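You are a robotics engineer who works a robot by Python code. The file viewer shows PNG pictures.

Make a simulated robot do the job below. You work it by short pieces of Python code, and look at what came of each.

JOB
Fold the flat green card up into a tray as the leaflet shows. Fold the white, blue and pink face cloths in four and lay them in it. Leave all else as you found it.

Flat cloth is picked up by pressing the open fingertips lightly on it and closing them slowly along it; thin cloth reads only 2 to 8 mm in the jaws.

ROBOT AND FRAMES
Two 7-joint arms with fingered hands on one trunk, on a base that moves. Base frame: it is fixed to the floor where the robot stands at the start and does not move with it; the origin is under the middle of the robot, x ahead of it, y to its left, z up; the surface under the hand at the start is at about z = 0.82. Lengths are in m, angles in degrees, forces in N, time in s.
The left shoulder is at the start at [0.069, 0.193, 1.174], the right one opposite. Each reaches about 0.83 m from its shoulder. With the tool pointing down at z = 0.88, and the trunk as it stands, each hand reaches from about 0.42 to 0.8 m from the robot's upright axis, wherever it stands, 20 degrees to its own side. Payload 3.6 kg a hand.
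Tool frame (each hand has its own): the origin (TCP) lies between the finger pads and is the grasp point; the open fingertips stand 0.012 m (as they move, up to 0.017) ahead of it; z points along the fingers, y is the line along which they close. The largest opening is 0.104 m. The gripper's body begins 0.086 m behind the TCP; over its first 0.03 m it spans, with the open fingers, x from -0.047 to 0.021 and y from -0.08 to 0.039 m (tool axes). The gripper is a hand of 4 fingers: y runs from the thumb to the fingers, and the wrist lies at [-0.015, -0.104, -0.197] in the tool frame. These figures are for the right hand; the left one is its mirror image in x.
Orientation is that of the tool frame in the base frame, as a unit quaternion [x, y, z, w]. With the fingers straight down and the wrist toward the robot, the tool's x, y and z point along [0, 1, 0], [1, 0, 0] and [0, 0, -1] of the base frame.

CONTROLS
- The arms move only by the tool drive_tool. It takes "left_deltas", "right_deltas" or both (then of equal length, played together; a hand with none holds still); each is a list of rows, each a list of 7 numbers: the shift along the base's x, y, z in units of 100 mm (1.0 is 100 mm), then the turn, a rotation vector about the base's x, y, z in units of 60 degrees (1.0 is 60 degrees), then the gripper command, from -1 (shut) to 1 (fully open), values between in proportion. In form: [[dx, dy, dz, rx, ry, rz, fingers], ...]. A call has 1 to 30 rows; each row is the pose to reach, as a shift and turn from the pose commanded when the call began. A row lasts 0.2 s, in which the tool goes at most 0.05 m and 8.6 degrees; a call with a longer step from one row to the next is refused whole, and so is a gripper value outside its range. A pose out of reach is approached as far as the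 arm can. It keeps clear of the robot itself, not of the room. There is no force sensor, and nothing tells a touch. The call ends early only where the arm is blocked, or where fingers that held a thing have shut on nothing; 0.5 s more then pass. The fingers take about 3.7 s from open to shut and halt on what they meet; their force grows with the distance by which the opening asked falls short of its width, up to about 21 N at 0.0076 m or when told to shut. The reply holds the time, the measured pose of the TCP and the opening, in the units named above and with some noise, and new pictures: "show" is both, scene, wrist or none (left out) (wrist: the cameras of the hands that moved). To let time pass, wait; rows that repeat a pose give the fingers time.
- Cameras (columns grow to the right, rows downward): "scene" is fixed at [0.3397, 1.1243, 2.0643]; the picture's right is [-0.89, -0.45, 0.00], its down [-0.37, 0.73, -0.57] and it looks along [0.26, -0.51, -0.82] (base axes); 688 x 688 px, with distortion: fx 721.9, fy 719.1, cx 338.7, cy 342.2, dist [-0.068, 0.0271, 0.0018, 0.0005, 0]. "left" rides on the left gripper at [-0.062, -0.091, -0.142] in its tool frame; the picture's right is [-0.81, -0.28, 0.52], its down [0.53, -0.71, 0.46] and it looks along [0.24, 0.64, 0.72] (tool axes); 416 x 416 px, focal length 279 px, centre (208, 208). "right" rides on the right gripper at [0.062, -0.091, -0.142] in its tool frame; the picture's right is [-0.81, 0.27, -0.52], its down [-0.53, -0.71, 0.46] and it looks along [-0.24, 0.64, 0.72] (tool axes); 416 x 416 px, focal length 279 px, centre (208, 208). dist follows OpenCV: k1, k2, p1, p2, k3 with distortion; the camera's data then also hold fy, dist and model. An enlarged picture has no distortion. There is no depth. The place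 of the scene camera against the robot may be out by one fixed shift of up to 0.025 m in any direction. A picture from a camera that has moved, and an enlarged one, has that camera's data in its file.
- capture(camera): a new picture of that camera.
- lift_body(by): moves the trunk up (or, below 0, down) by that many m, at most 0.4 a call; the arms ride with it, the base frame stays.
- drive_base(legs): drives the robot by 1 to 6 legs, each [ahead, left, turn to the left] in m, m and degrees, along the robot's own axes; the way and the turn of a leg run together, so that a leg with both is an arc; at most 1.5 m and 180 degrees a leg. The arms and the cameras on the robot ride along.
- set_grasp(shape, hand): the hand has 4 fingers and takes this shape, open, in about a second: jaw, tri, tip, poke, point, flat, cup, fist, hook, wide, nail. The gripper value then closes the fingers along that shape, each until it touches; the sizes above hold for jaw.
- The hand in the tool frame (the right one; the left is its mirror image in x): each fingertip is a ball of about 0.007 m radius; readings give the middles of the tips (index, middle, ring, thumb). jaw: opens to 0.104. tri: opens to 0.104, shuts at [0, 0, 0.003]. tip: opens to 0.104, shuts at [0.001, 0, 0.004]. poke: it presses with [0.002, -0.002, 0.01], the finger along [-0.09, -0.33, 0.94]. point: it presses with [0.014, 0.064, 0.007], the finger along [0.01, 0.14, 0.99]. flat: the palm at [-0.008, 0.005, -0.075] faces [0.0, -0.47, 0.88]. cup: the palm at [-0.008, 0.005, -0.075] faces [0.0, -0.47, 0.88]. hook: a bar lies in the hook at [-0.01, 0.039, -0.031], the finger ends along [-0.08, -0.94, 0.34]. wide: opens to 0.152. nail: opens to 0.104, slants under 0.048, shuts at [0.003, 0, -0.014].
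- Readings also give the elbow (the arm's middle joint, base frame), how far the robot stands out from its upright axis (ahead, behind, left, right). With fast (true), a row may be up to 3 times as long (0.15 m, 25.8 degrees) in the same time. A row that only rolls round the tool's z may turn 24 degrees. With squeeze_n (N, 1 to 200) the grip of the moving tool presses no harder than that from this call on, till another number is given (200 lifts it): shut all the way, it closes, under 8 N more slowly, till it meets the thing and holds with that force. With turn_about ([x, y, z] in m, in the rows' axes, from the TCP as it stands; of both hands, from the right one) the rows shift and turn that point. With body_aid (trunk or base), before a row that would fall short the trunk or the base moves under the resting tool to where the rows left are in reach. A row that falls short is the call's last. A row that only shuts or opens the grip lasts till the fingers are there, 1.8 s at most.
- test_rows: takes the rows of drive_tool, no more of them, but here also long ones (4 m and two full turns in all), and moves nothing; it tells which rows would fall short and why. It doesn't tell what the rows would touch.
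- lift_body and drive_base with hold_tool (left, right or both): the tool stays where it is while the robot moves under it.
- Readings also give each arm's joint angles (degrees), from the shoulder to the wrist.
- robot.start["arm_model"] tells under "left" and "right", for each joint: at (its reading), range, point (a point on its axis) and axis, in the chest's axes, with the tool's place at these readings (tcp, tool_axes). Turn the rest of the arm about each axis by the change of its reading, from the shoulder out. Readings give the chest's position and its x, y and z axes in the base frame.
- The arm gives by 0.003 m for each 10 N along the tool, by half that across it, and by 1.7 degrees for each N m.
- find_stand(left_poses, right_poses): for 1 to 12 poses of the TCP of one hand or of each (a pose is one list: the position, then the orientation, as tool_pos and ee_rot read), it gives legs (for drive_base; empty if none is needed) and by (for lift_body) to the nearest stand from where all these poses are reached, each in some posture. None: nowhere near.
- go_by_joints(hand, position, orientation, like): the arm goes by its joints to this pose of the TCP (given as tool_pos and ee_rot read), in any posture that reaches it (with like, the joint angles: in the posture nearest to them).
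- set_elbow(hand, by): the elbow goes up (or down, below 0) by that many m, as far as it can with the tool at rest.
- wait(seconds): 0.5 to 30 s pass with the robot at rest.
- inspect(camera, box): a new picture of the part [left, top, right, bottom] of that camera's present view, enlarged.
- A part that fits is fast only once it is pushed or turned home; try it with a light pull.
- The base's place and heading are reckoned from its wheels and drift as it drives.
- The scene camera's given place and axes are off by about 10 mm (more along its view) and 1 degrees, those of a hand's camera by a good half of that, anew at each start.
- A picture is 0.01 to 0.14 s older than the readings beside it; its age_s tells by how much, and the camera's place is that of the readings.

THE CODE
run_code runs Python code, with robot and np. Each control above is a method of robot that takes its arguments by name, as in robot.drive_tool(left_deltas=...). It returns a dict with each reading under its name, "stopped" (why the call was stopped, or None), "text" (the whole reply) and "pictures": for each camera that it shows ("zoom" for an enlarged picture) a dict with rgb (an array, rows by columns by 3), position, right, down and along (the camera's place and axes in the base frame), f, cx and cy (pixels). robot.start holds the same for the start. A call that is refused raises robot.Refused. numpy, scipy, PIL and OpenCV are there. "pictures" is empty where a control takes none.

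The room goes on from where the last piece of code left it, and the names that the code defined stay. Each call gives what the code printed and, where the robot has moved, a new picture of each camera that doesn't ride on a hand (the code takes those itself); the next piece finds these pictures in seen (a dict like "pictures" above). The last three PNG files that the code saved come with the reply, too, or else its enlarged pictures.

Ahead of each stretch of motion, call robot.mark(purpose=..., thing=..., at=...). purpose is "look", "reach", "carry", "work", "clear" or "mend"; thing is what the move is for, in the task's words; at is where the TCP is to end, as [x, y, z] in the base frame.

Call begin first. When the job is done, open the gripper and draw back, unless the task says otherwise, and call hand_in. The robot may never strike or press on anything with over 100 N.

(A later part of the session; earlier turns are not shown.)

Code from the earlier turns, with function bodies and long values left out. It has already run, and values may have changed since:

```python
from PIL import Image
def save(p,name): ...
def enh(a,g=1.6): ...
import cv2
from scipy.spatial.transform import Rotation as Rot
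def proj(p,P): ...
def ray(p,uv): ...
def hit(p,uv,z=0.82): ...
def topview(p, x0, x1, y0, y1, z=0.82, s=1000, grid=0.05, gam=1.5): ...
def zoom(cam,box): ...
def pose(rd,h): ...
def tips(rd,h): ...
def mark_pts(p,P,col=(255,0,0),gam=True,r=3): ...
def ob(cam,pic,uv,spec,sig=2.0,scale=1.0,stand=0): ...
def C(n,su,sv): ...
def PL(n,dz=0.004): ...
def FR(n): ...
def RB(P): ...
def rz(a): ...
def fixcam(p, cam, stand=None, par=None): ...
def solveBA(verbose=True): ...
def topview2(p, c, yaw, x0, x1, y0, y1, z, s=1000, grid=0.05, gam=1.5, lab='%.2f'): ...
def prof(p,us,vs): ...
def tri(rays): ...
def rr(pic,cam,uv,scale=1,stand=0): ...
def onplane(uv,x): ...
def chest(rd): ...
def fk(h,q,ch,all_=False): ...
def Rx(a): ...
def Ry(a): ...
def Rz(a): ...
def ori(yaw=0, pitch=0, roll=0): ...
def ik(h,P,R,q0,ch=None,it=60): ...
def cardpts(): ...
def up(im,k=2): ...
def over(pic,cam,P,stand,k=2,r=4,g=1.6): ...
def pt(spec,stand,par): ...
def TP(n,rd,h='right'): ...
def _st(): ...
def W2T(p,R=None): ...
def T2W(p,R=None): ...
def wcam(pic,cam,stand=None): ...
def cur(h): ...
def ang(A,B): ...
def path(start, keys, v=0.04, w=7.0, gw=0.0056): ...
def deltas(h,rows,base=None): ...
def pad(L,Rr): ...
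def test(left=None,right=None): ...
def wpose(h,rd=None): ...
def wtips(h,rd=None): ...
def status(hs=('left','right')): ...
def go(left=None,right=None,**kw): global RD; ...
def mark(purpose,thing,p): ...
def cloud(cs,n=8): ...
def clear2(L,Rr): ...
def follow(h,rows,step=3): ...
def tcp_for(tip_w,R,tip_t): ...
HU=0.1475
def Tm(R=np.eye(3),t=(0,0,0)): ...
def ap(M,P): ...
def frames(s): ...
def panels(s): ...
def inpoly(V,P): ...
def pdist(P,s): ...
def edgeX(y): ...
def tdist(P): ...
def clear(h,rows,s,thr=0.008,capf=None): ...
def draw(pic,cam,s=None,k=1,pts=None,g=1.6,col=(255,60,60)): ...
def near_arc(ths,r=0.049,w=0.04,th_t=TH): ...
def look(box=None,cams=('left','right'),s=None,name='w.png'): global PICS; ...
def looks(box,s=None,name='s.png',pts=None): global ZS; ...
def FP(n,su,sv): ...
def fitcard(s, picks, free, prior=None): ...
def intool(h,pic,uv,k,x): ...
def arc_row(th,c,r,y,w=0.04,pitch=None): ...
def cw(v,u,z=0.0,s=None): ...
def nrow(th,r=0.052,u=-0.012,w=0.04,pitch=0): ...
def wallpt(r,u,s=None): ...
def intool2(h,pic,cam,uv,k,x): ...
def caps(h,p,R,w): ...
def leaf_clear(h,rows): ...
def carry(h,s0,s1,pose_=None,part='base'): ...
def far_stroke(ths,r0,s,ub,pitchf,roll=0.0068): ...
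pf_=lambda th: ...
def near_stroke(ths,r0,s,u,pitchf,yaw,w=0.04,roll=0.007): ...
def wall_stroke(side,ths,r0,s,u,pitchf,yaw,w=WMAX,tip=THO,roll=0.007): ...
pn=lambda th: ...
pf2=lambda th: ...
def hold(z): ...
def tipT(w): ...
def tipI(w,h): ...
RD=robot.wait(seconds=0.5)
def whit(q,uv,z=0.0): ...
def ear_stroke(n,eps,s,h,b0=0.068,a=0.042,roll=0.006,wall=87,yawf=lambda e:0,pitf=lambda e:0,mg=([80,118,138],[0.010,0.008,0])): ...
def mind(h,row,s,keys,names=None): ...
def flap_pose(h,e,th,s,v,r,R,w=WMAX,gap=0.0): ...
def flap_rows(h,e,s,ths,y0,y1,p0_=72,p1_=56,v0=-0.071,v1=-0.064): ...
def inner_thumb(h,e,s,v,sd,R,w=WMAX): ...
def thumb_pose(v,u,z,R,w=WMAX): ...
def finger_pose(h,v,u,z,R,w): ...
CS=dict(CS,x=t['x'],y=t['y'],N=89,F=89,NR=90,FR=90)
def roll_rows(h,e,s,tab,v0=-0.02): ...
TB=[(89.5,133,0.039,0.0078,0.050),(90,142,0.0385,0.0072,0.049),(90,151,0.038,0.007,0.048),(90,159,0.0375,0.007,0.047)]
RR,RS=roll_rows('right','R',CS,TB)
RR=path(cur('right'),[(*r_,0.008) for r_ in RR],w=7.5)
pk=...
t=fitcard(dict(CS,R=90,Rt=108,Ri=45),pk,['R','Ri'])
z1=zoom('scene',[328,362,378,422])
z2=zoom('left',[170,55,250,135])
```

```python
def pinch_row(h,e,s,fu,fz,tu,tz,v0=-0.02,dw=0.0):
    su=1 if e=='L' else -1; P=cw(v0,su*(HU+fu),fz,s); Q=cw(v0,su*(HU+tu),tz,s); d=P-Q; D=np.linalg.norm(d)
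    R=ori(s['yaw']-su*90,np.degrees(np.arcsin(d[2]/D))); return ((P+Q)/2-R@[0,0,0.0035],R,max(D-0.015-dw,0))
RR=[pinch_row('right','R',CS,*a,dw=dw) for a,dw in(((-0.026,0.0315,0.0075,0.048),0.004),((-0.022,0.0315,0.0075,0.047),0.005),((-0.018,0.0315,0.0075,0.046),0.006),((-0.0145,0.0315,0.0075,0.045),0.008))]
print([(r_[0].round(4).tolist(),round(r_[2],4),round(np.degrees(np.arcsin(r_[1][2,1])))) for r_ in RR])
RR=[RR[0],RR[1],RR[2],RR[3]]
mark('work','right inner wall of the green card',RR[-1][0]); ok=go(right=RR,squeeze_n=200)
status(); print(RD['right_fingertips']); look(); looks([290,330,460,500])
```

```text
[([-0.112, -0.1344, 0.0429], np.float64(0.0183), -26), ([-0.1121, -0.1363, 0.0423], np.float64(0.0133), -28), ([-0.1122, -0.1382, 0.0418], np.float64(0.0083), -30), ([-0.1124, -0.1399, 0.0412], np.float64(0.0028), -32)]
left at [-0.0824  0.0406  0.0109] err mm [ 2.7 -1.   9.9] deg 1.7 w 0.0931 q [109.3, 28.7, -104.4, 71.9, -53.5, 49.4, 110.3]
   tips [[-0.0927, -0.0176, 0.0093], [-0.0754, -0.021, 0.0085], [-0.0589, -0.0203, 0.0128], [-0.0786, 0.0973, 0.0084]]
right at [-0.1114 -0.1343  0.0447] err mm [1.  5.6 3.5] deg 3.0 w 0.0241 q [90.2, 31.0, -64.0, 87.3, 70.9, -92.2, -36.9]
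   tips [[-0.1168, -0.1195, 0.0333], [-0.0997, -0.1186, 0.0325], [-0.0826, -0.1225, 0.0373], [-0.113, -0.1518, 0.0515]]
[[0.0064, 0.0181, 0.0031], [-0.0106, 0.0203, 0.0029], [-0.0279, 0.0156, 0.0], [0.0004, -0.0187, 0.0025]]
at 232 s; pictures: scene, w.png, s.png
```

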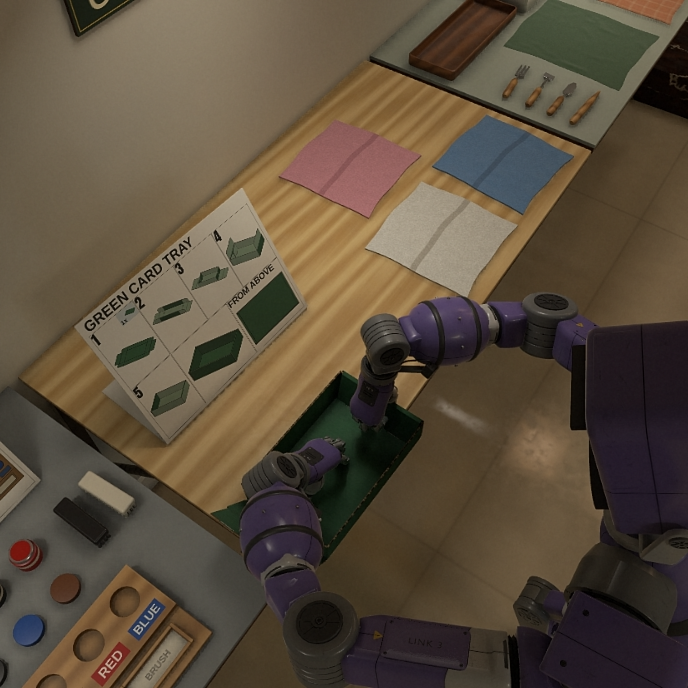

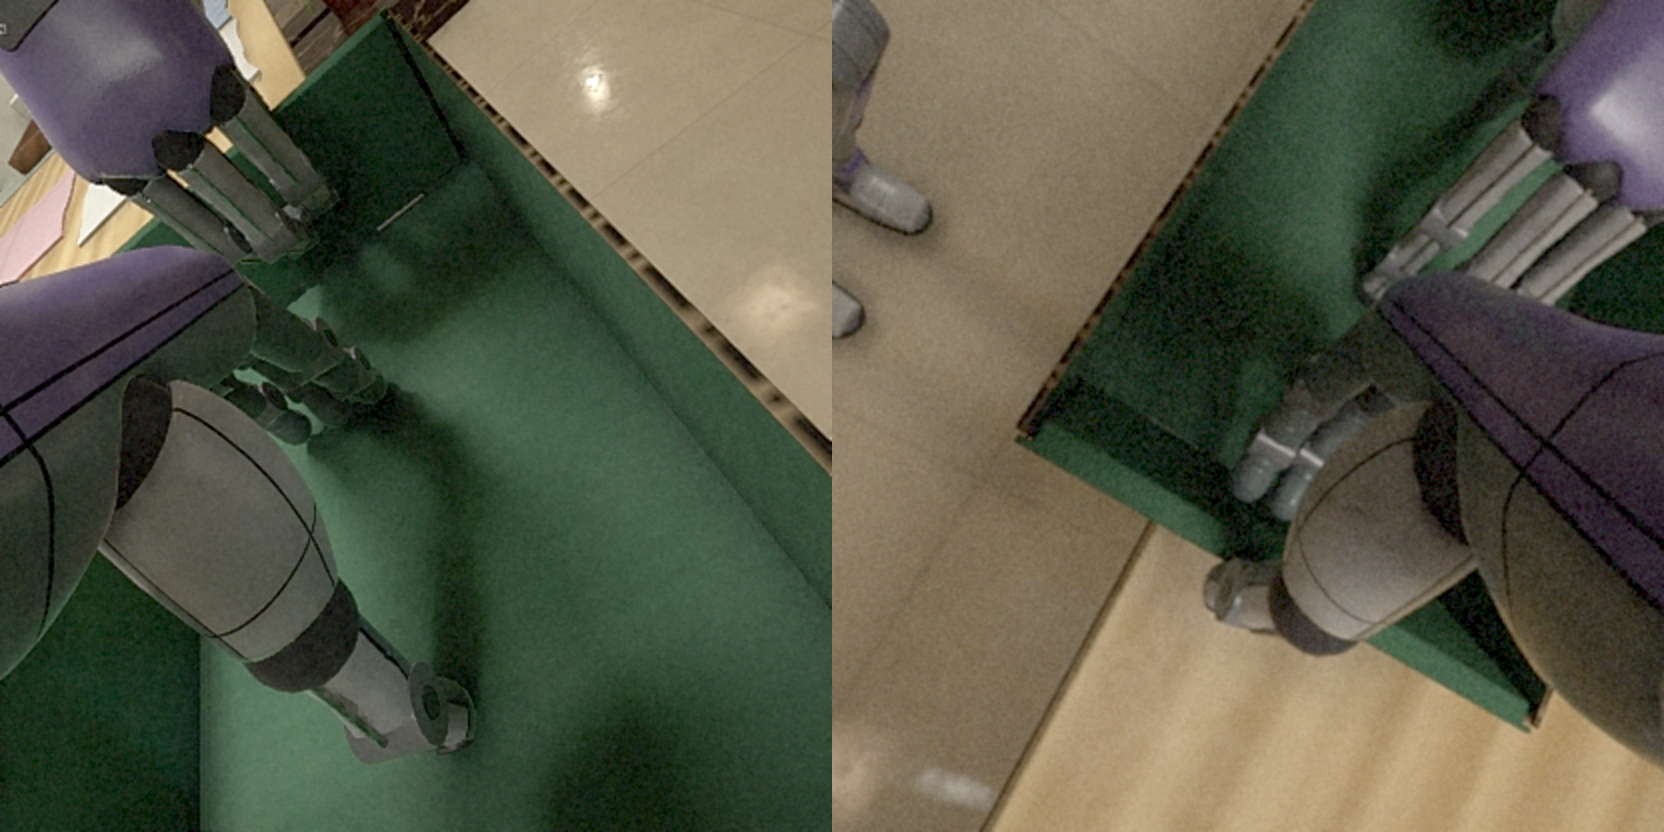

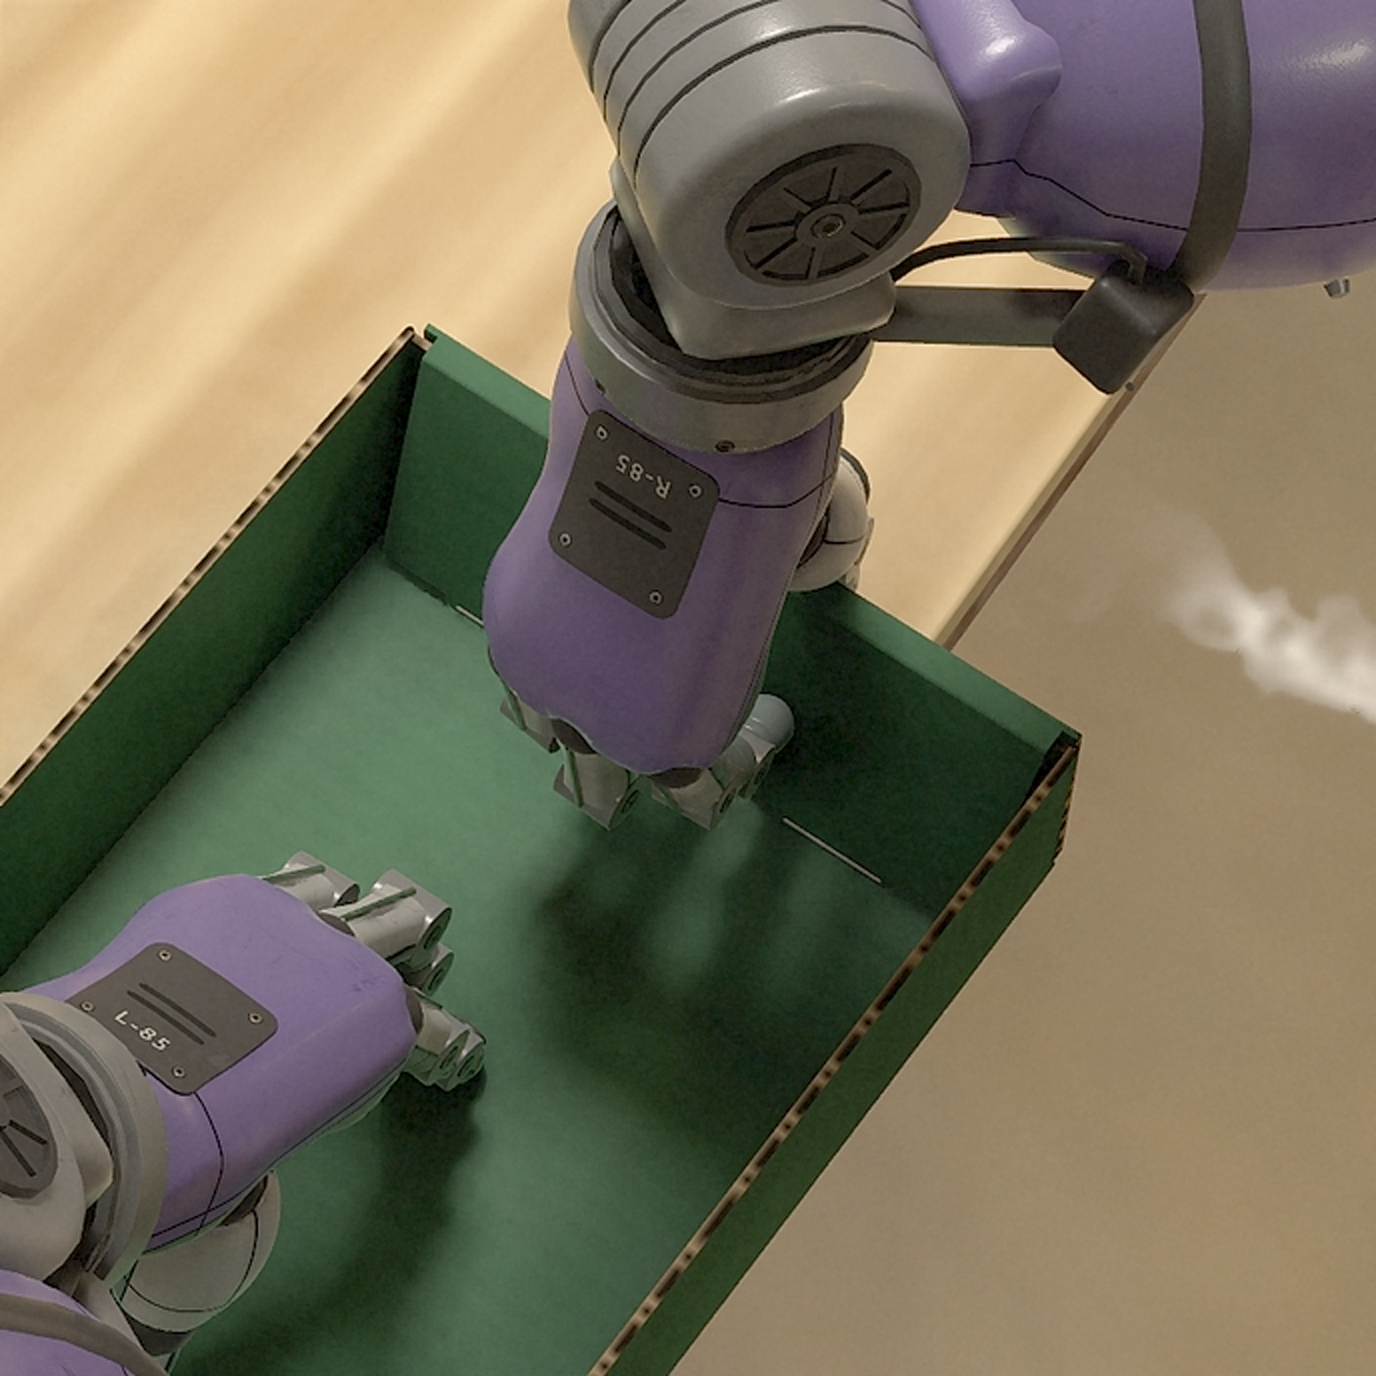

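```python
p,R=wpose('right'); print('pitch',np.degrees(np.arcsin(R[2,1])),Rot.from_matrix(R@cur('right')[1].T).as_rotvec(degrees=True))
z1=zoom('scene',[328,362,378,422]); z2=zoom('left',[170,55,250,135]); z3=zoom('left',[160,0,240,80]); z4=zoom('right',[70,170,160,260])
Image.fromarray(np.vstack([np.hstack([cv2.resize(enh(z1['rgb'],2.0),(832,832)),draw(z2,'left',None,2,g=2.4)]),np.hstack([draw(z3,'left',None,2,g=2.4),draw(z4,'right',None,2,g=2.4)])])).save('w.png')
r=robot.capture(camera='left'); print({k:v for k,v in r.items() if k not in('pictures','text')})
```

```text
pitch -28.591670050087014 [ 2.92653514 -0.33667219  0.29933521]
{'stopped': None, 'taken': ''}
at 236 s; pictures: w.png
```

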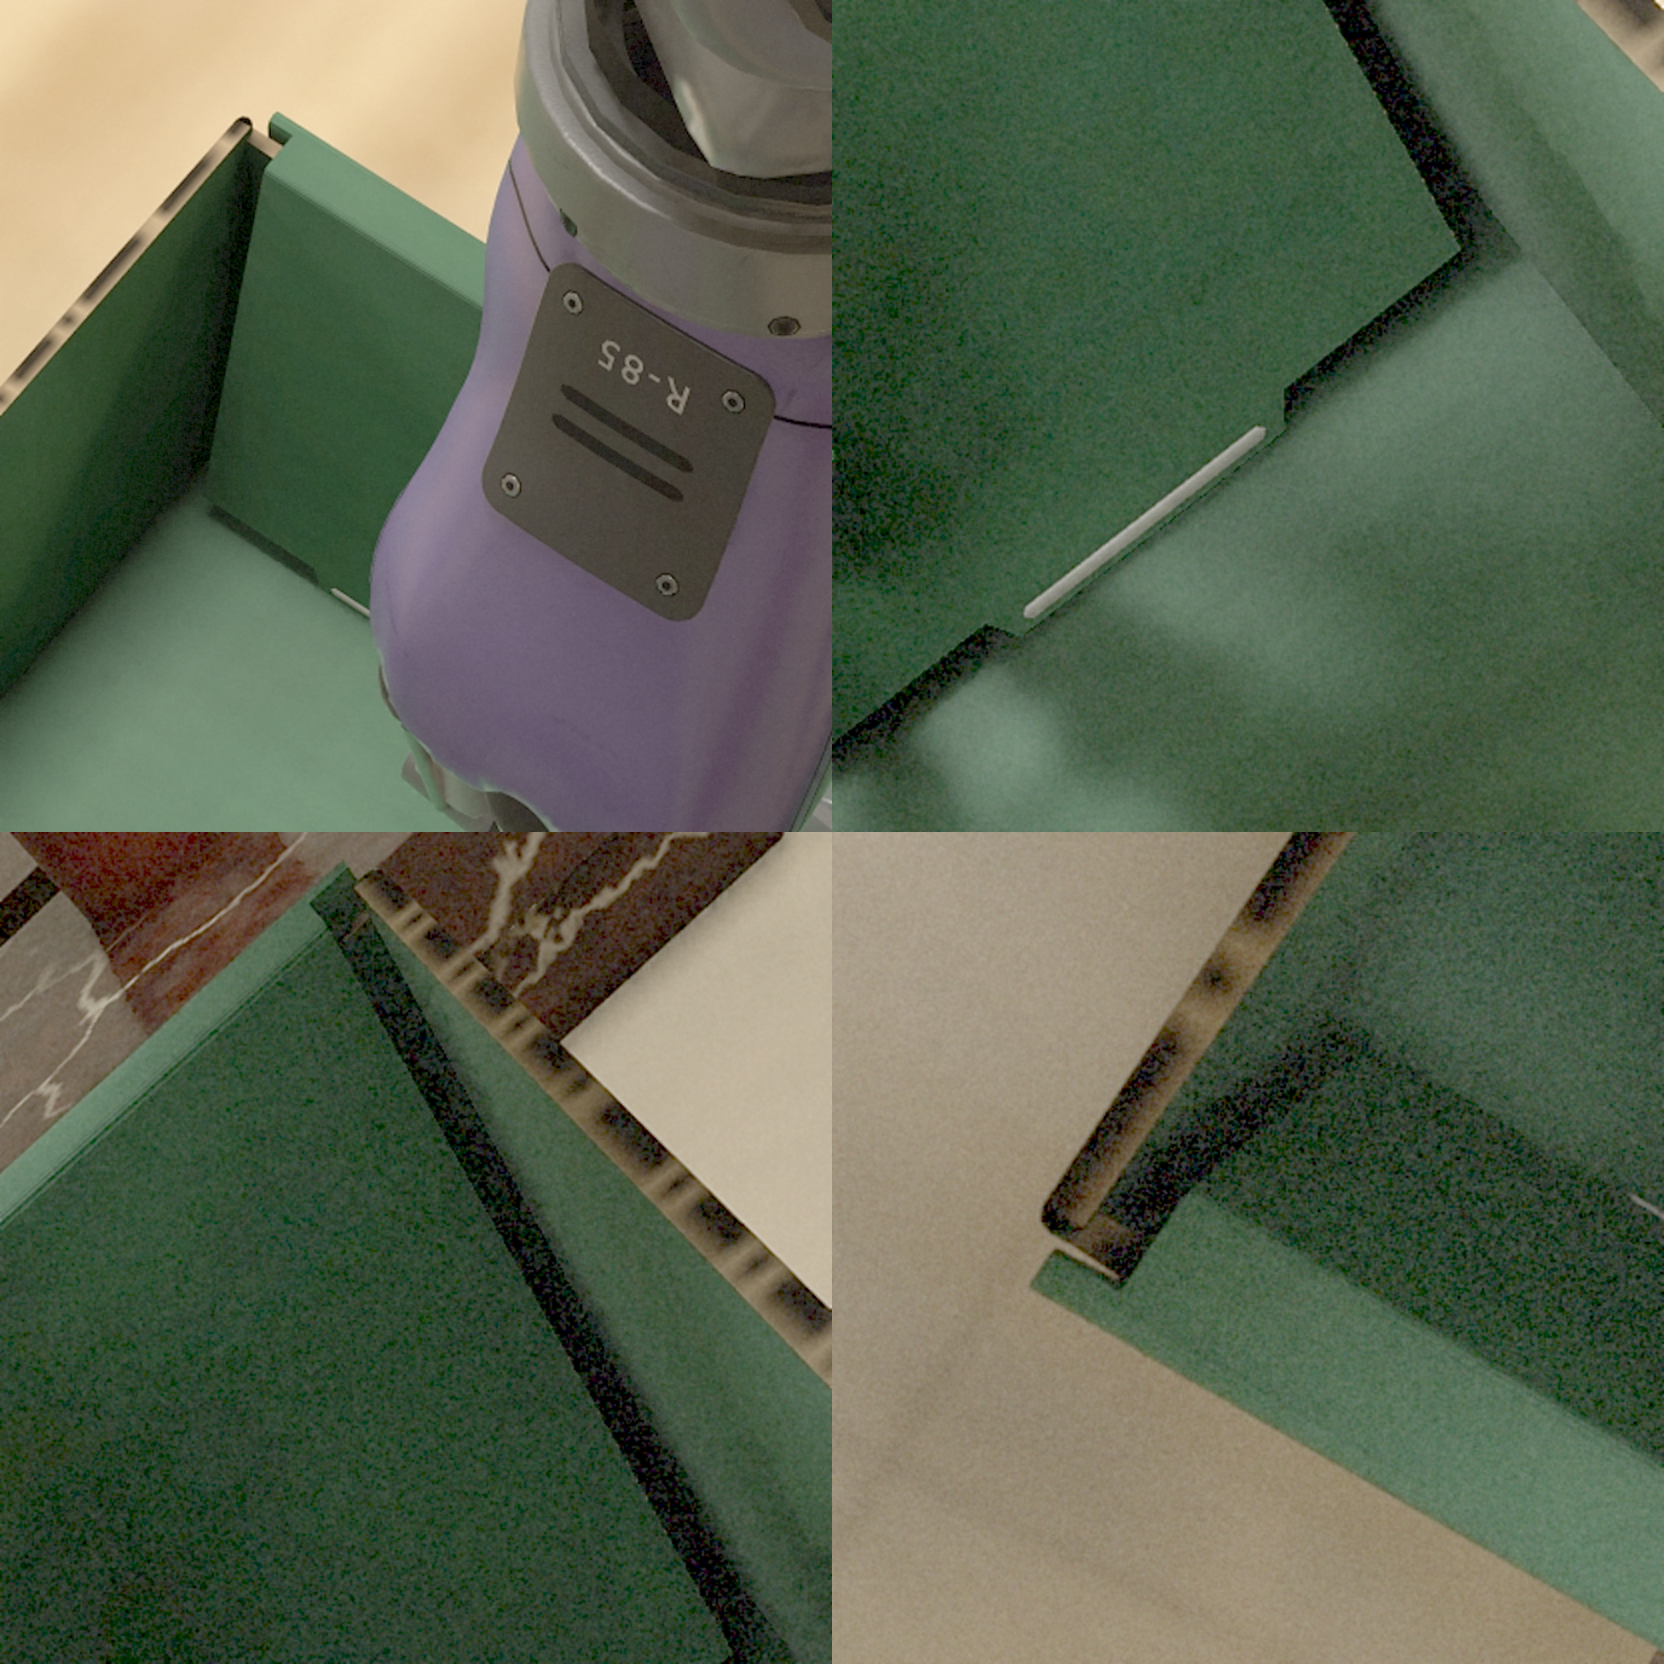

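```python
A=[pinch_row('right','R',CS,*a,dw=dw) for a,dw in(((-0.030,0.033,0.0085,0.051),0.0),((-0.036,0.027,0.009,0.045),0.0),((-0.0395,0.021,0.009,0.039),0.0),((-0.040,0.018,0.009,0.036),0.0))]
B=[pinch_row('right','R',CS,*a,dw=dw) for a,dw in(((-0.036,0.018,0.008,0.034),0.002),((-0.032,0.0185,0.0075,0.032),0.004),((-0.028,0.019,0.0075,0.030),0.006),((-0.024,0.020,0.0075,0.028),0.008),((-0.020,0.021,0.0075,0.026),0.009),((-0.017,0.0215,0.0075,0.0245),0.01),((-0.015,0.022,0.0075,0.0235),0.01))]
for r_ in A+B: print(r_[0].round(4).tolist(),round(r_[2],4),round(np.degrees(np.arcsin(r_[1][2,1]))))
clear('right',A,dict(CS,R=90,Rt=110,Ri=42),0.006); clear('right',B[-1:],dict(CS,R=90,Rt=80,Ri=100),0.006); clear2(None,A+B)
mark('work','right inner wall of the green card',B[-1][0]); ok=go(right=A+B)
status(); print(RD['right_fingertips']); look(); looks([290,330,460,500])
```

```text
[-0.1119, -0.133, 0.0452] 0.0275 -25
[-0.1117, -0.1304, 0.0392] 0.0335 -22
[-0.1115, -0.1288, 0.0333] 0.0367 -20
[-0.1115, -0.1285, 0.0303] 0.0372 -20
[-0.1116, -0.13, 0.0293] 0.0298 -20
[-0.1118, -0.1318, 0.0286] 0.0227 -19
[-0.1119, -0.1339, 0.0278] 0.0162 -17
[-0.1121, -0.1361, 0.0274] 0.0095 -14
[-0.1122, -0.1383, 0.0269] 0.004 -10
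[-0.1124, -0.14, 0.0265] 0 -7
[-0.1125, -0.1412, 0.0262] 0 -4
right near: {'NR': (0.0028, 0, 'th2'), 'R': (-0.0, 0, 'th2'), 'Rt': (0.001, 3, 'th1'), 'Ri': (-0.0019, 0, 'mid2')}
right near: {'NR': (-0.0018, 0, 'th2'), 'FR': (0.0004, 0, 'ring2'), 'R': (-0.0046, 0, 'th2'), 'Ri': (-0.003, 0, 'mid2')}
hand-hand clearance (0.027, 3, 'mid0', 'mid0')
left at [-0.0824  0.0398  0.0107] err mm [ 2.7 -1.8  9.7] deg 1.4 w 0.0927 q [109.5, 28.7, -104.6, 72.0, -53.7, 49.3, 110.8]
   tips [[-0.0925, -0.0185, 0.0088], [-0.0754, -0.0196, 0.0091], [-0.0587, -0.021, 0.0123], [-0.0791, 0.0961, 0.0082]]
right at [-0.1116 -0.1434  0.0284] err mm [ 0.9 -2.2  2.2] deg 0.3 w 0.0172 q [79.0, 40.8, -52.5, 87.6, 86.7, -76.4, -52.0]
   tips [[-0.1159, -0.1326, 0.0259], [-0.0997, -0.1328, 0.0253], [-0.084, -0.1336, 0.0265], [-0.1141, -0.1519, 0.0286]]
[[0.0051, 0.0106, 0.0017], [-0.011, 0.0117, 0.0023], [-0.0267, 0.012, 0.0012], [0.0019, -0.0086, 0.0004]]
at 240 s; pictures: scene, w.png, s.png
```

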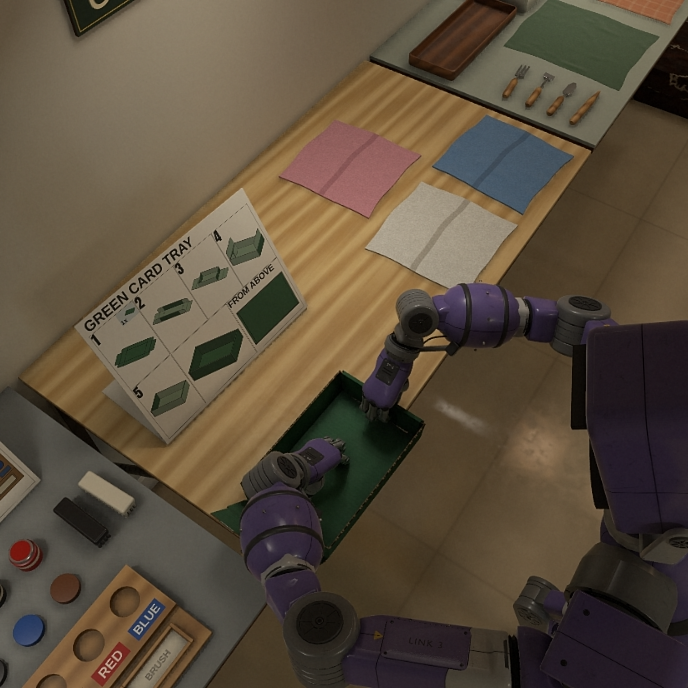

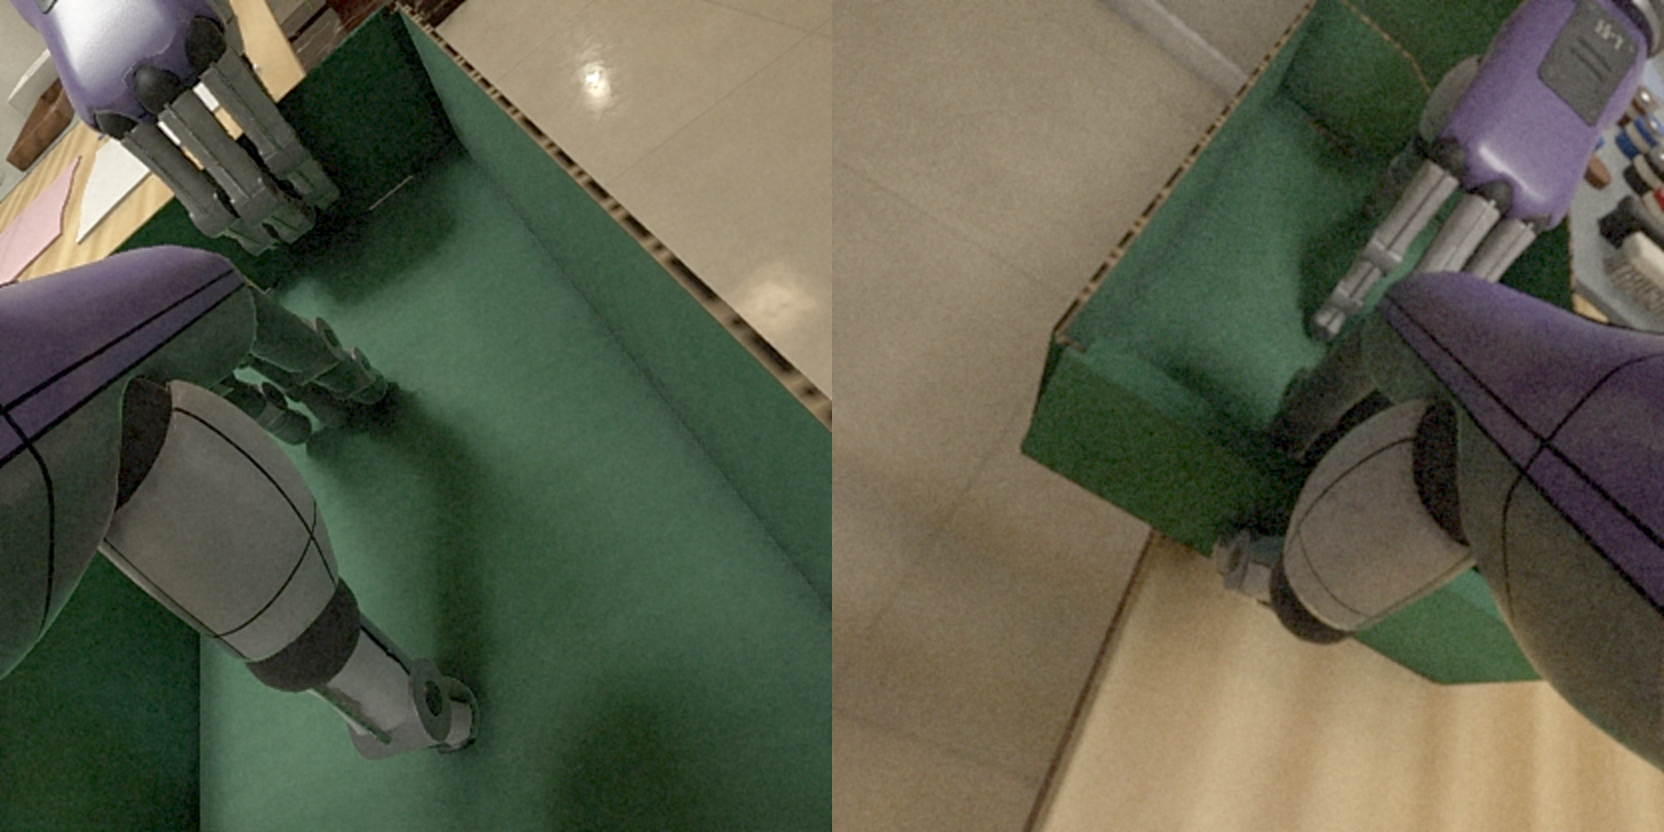

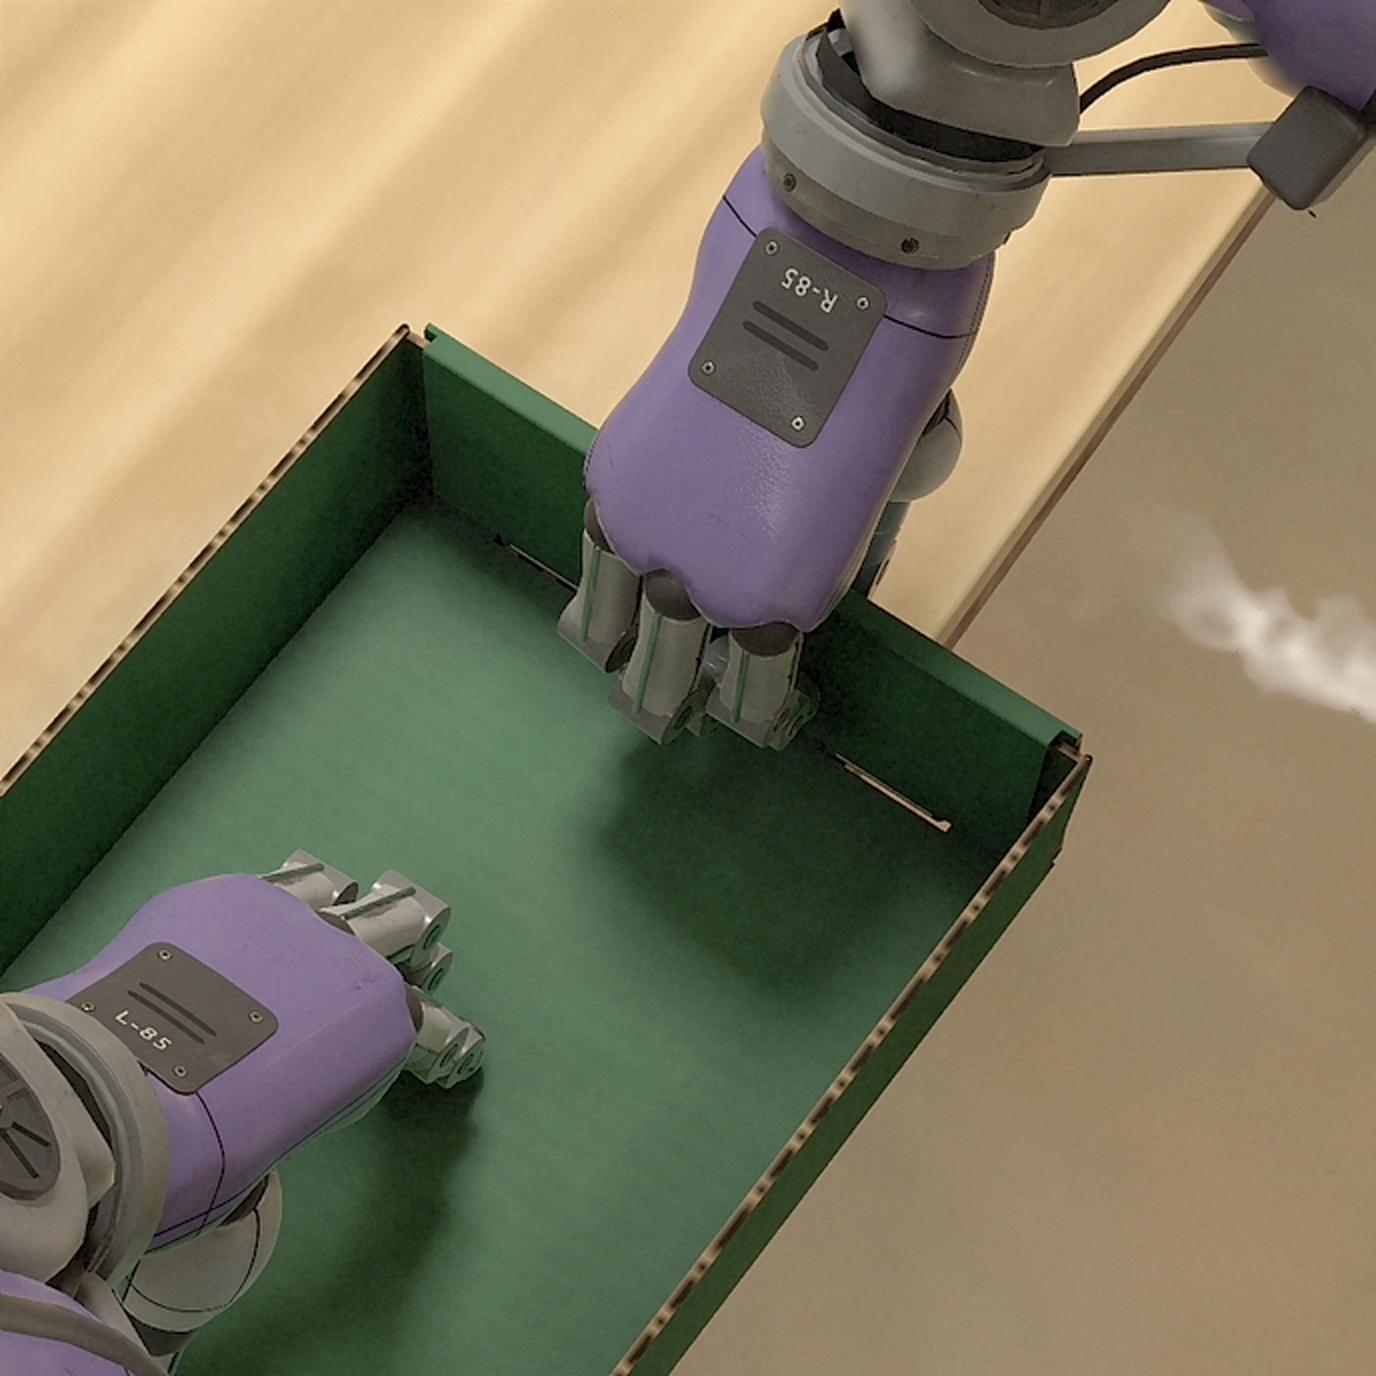

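```python
z1=zoom('scene',[335,365,370,405]); z2=zoom('left',[170,55,240,125]); z3=zoom('scene',[388,413,428,443]); z4=zoom('right',[90,150,170,230])
Image.fromarray(np.vstack([np.hstack([cv2.resize(enh(z1['rgb'],2.2),(832,832)),draw(z2,'left',None,2,g=2.6)]),np.hstack([cv2.resize(enh(z3['rgb'],2.2),(832,832)),draw(z4,'right',None,2,g=2.4)])])).save('w.png')
```

```text
at 242 s; pictures: w.png
```

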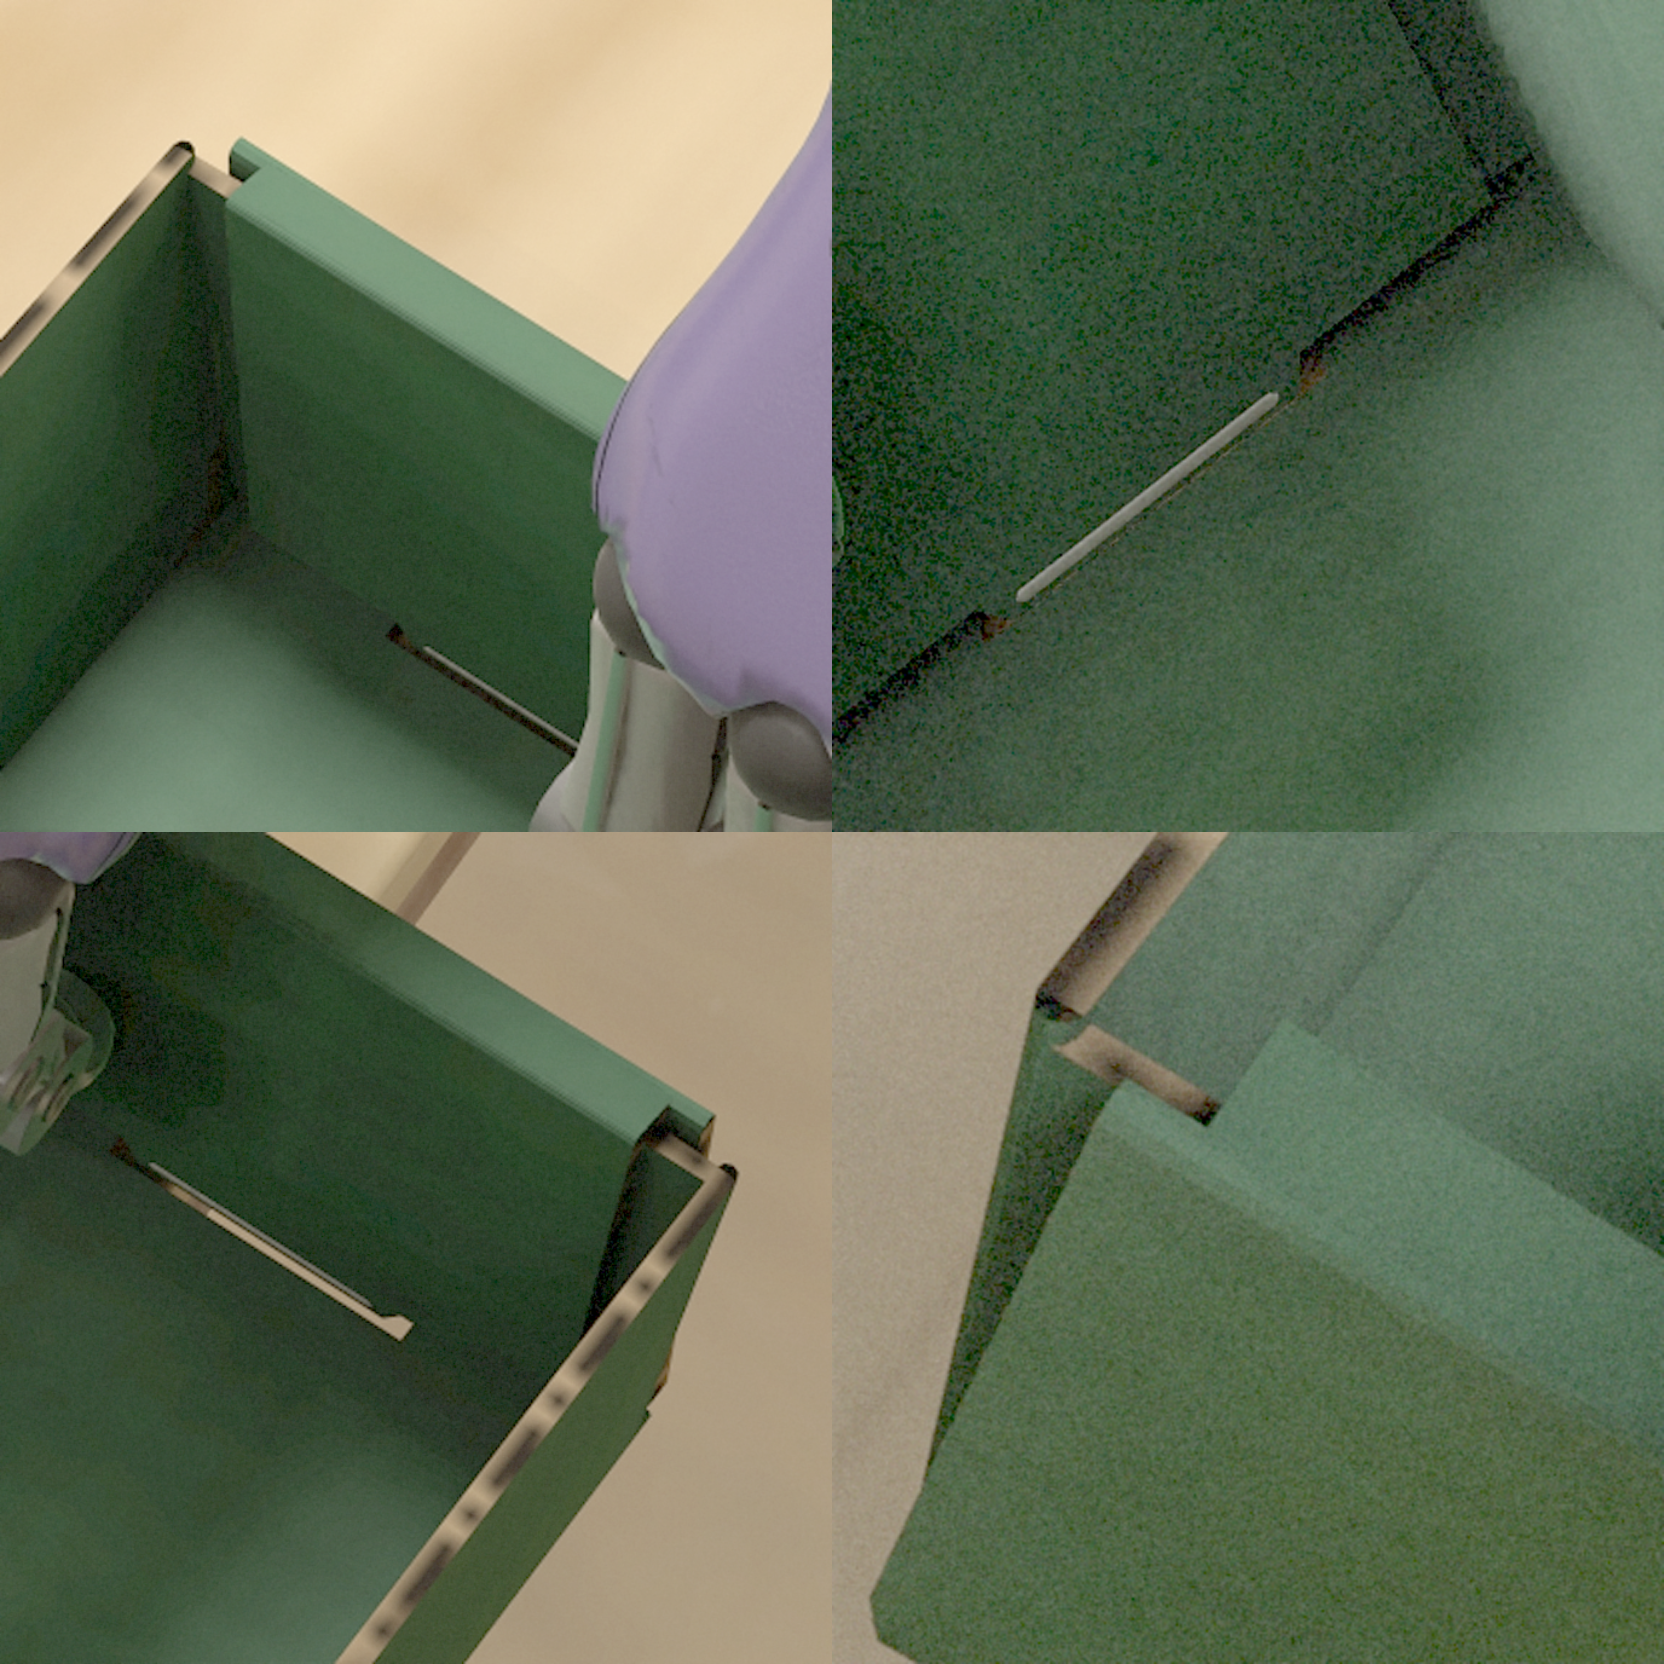

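```python
p,R,w=cur('right'); p0=p+[0,-0.001,0]; yw=CS['yaw']
D=[(p0+[0,0,dz],ori(yw+90,pt),0.0) for dz,pt in((-0.0015,-9),(-0.003,-14),(-0.0045,-18),(-0.006,-21))]
clear('right',[(D[-1][0]+[0,0,0.004],D[-1][1],0.006)],dict(CS,R=90,Rt=88,Ri=92),0.006); clear2(None,D)
mark('work','right inner wall of the green card',D[-1][0]); ok=go(right=D)
status(); print(RD['text'][:200])
def tabpics():
    z1=zoom('scene',[335,365,370,405]); z2=zoom('left',[170,55,240,125]); z3=zoom('scene',[388,413,428,443]); z4=robot.capture(camera='right')['pictures']['right']
    Image.fromarray(np.vstack([np.hstack([cv2.resize(enh(z1['rgb'],2.2),(832,832)),draw(z2,'left',None,2,g=2.6)]),np.hstack([cv2.resize(enh(z3['rgb'],2.2),(832,832)),draw(z4,'right',None,2,g=2.0)])])).save('w.png')
tabpics()
```

```text
right near: {'NR': (0.0003, 0, 'index2'), 'FR': (0.0017, 0, 'ring2'), 'R': (-0.0004, 0, 'th2'), 'Rt': (0.0034, 0, 'th1'), 'Ri': (-0.0029, 0, 'mid2')}
hand-hand clearance (0.049, 3, 'mid0', 'mid0')
left at [-0.0826  0.0401  0.0109] err mm [ 2.5 -1.5  9.9] deg 1.7 w 0.0927 q [109.4, 28.8, -104.6, 72.1, -53.6, 49.0, 110.8]
   tips [[-0.0926, -0.0182, 0.0092], [-0.075, -0.019, 0.0093], [-0.0588, -0.0207, 0.0128], [-0.0798, 0.096, 0.0073]]
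right at [-0.1115 -0.1405  0.0269] err mm [1.  1.7 6.7] deg 1.0 w 0.0149 q [85.7, 35.2, -60.6, 87.9, 74.6, -85.0, -41.9]
   tips [[-0.1158, -0.1335, 0.0236], [-0.1003, -0.1336, 0.0229], [-0.0835, -0.134, 0.0239], [-0.1135, -0.1516, 0.0298]]
time: 243.2
left_tool_pos: [0.6276, 0.6779, 0.8326]
left_ee_rot: [0.996, -0.084, 0.006, 0.013]
left_width: 0.0927
left_shape: jaw
left_fingertips: [[-0.0062, 0.0588, 0.0031], [0.0114, 0.0584, 0.0032],
at 243 s; pictures: scene, w.png
```

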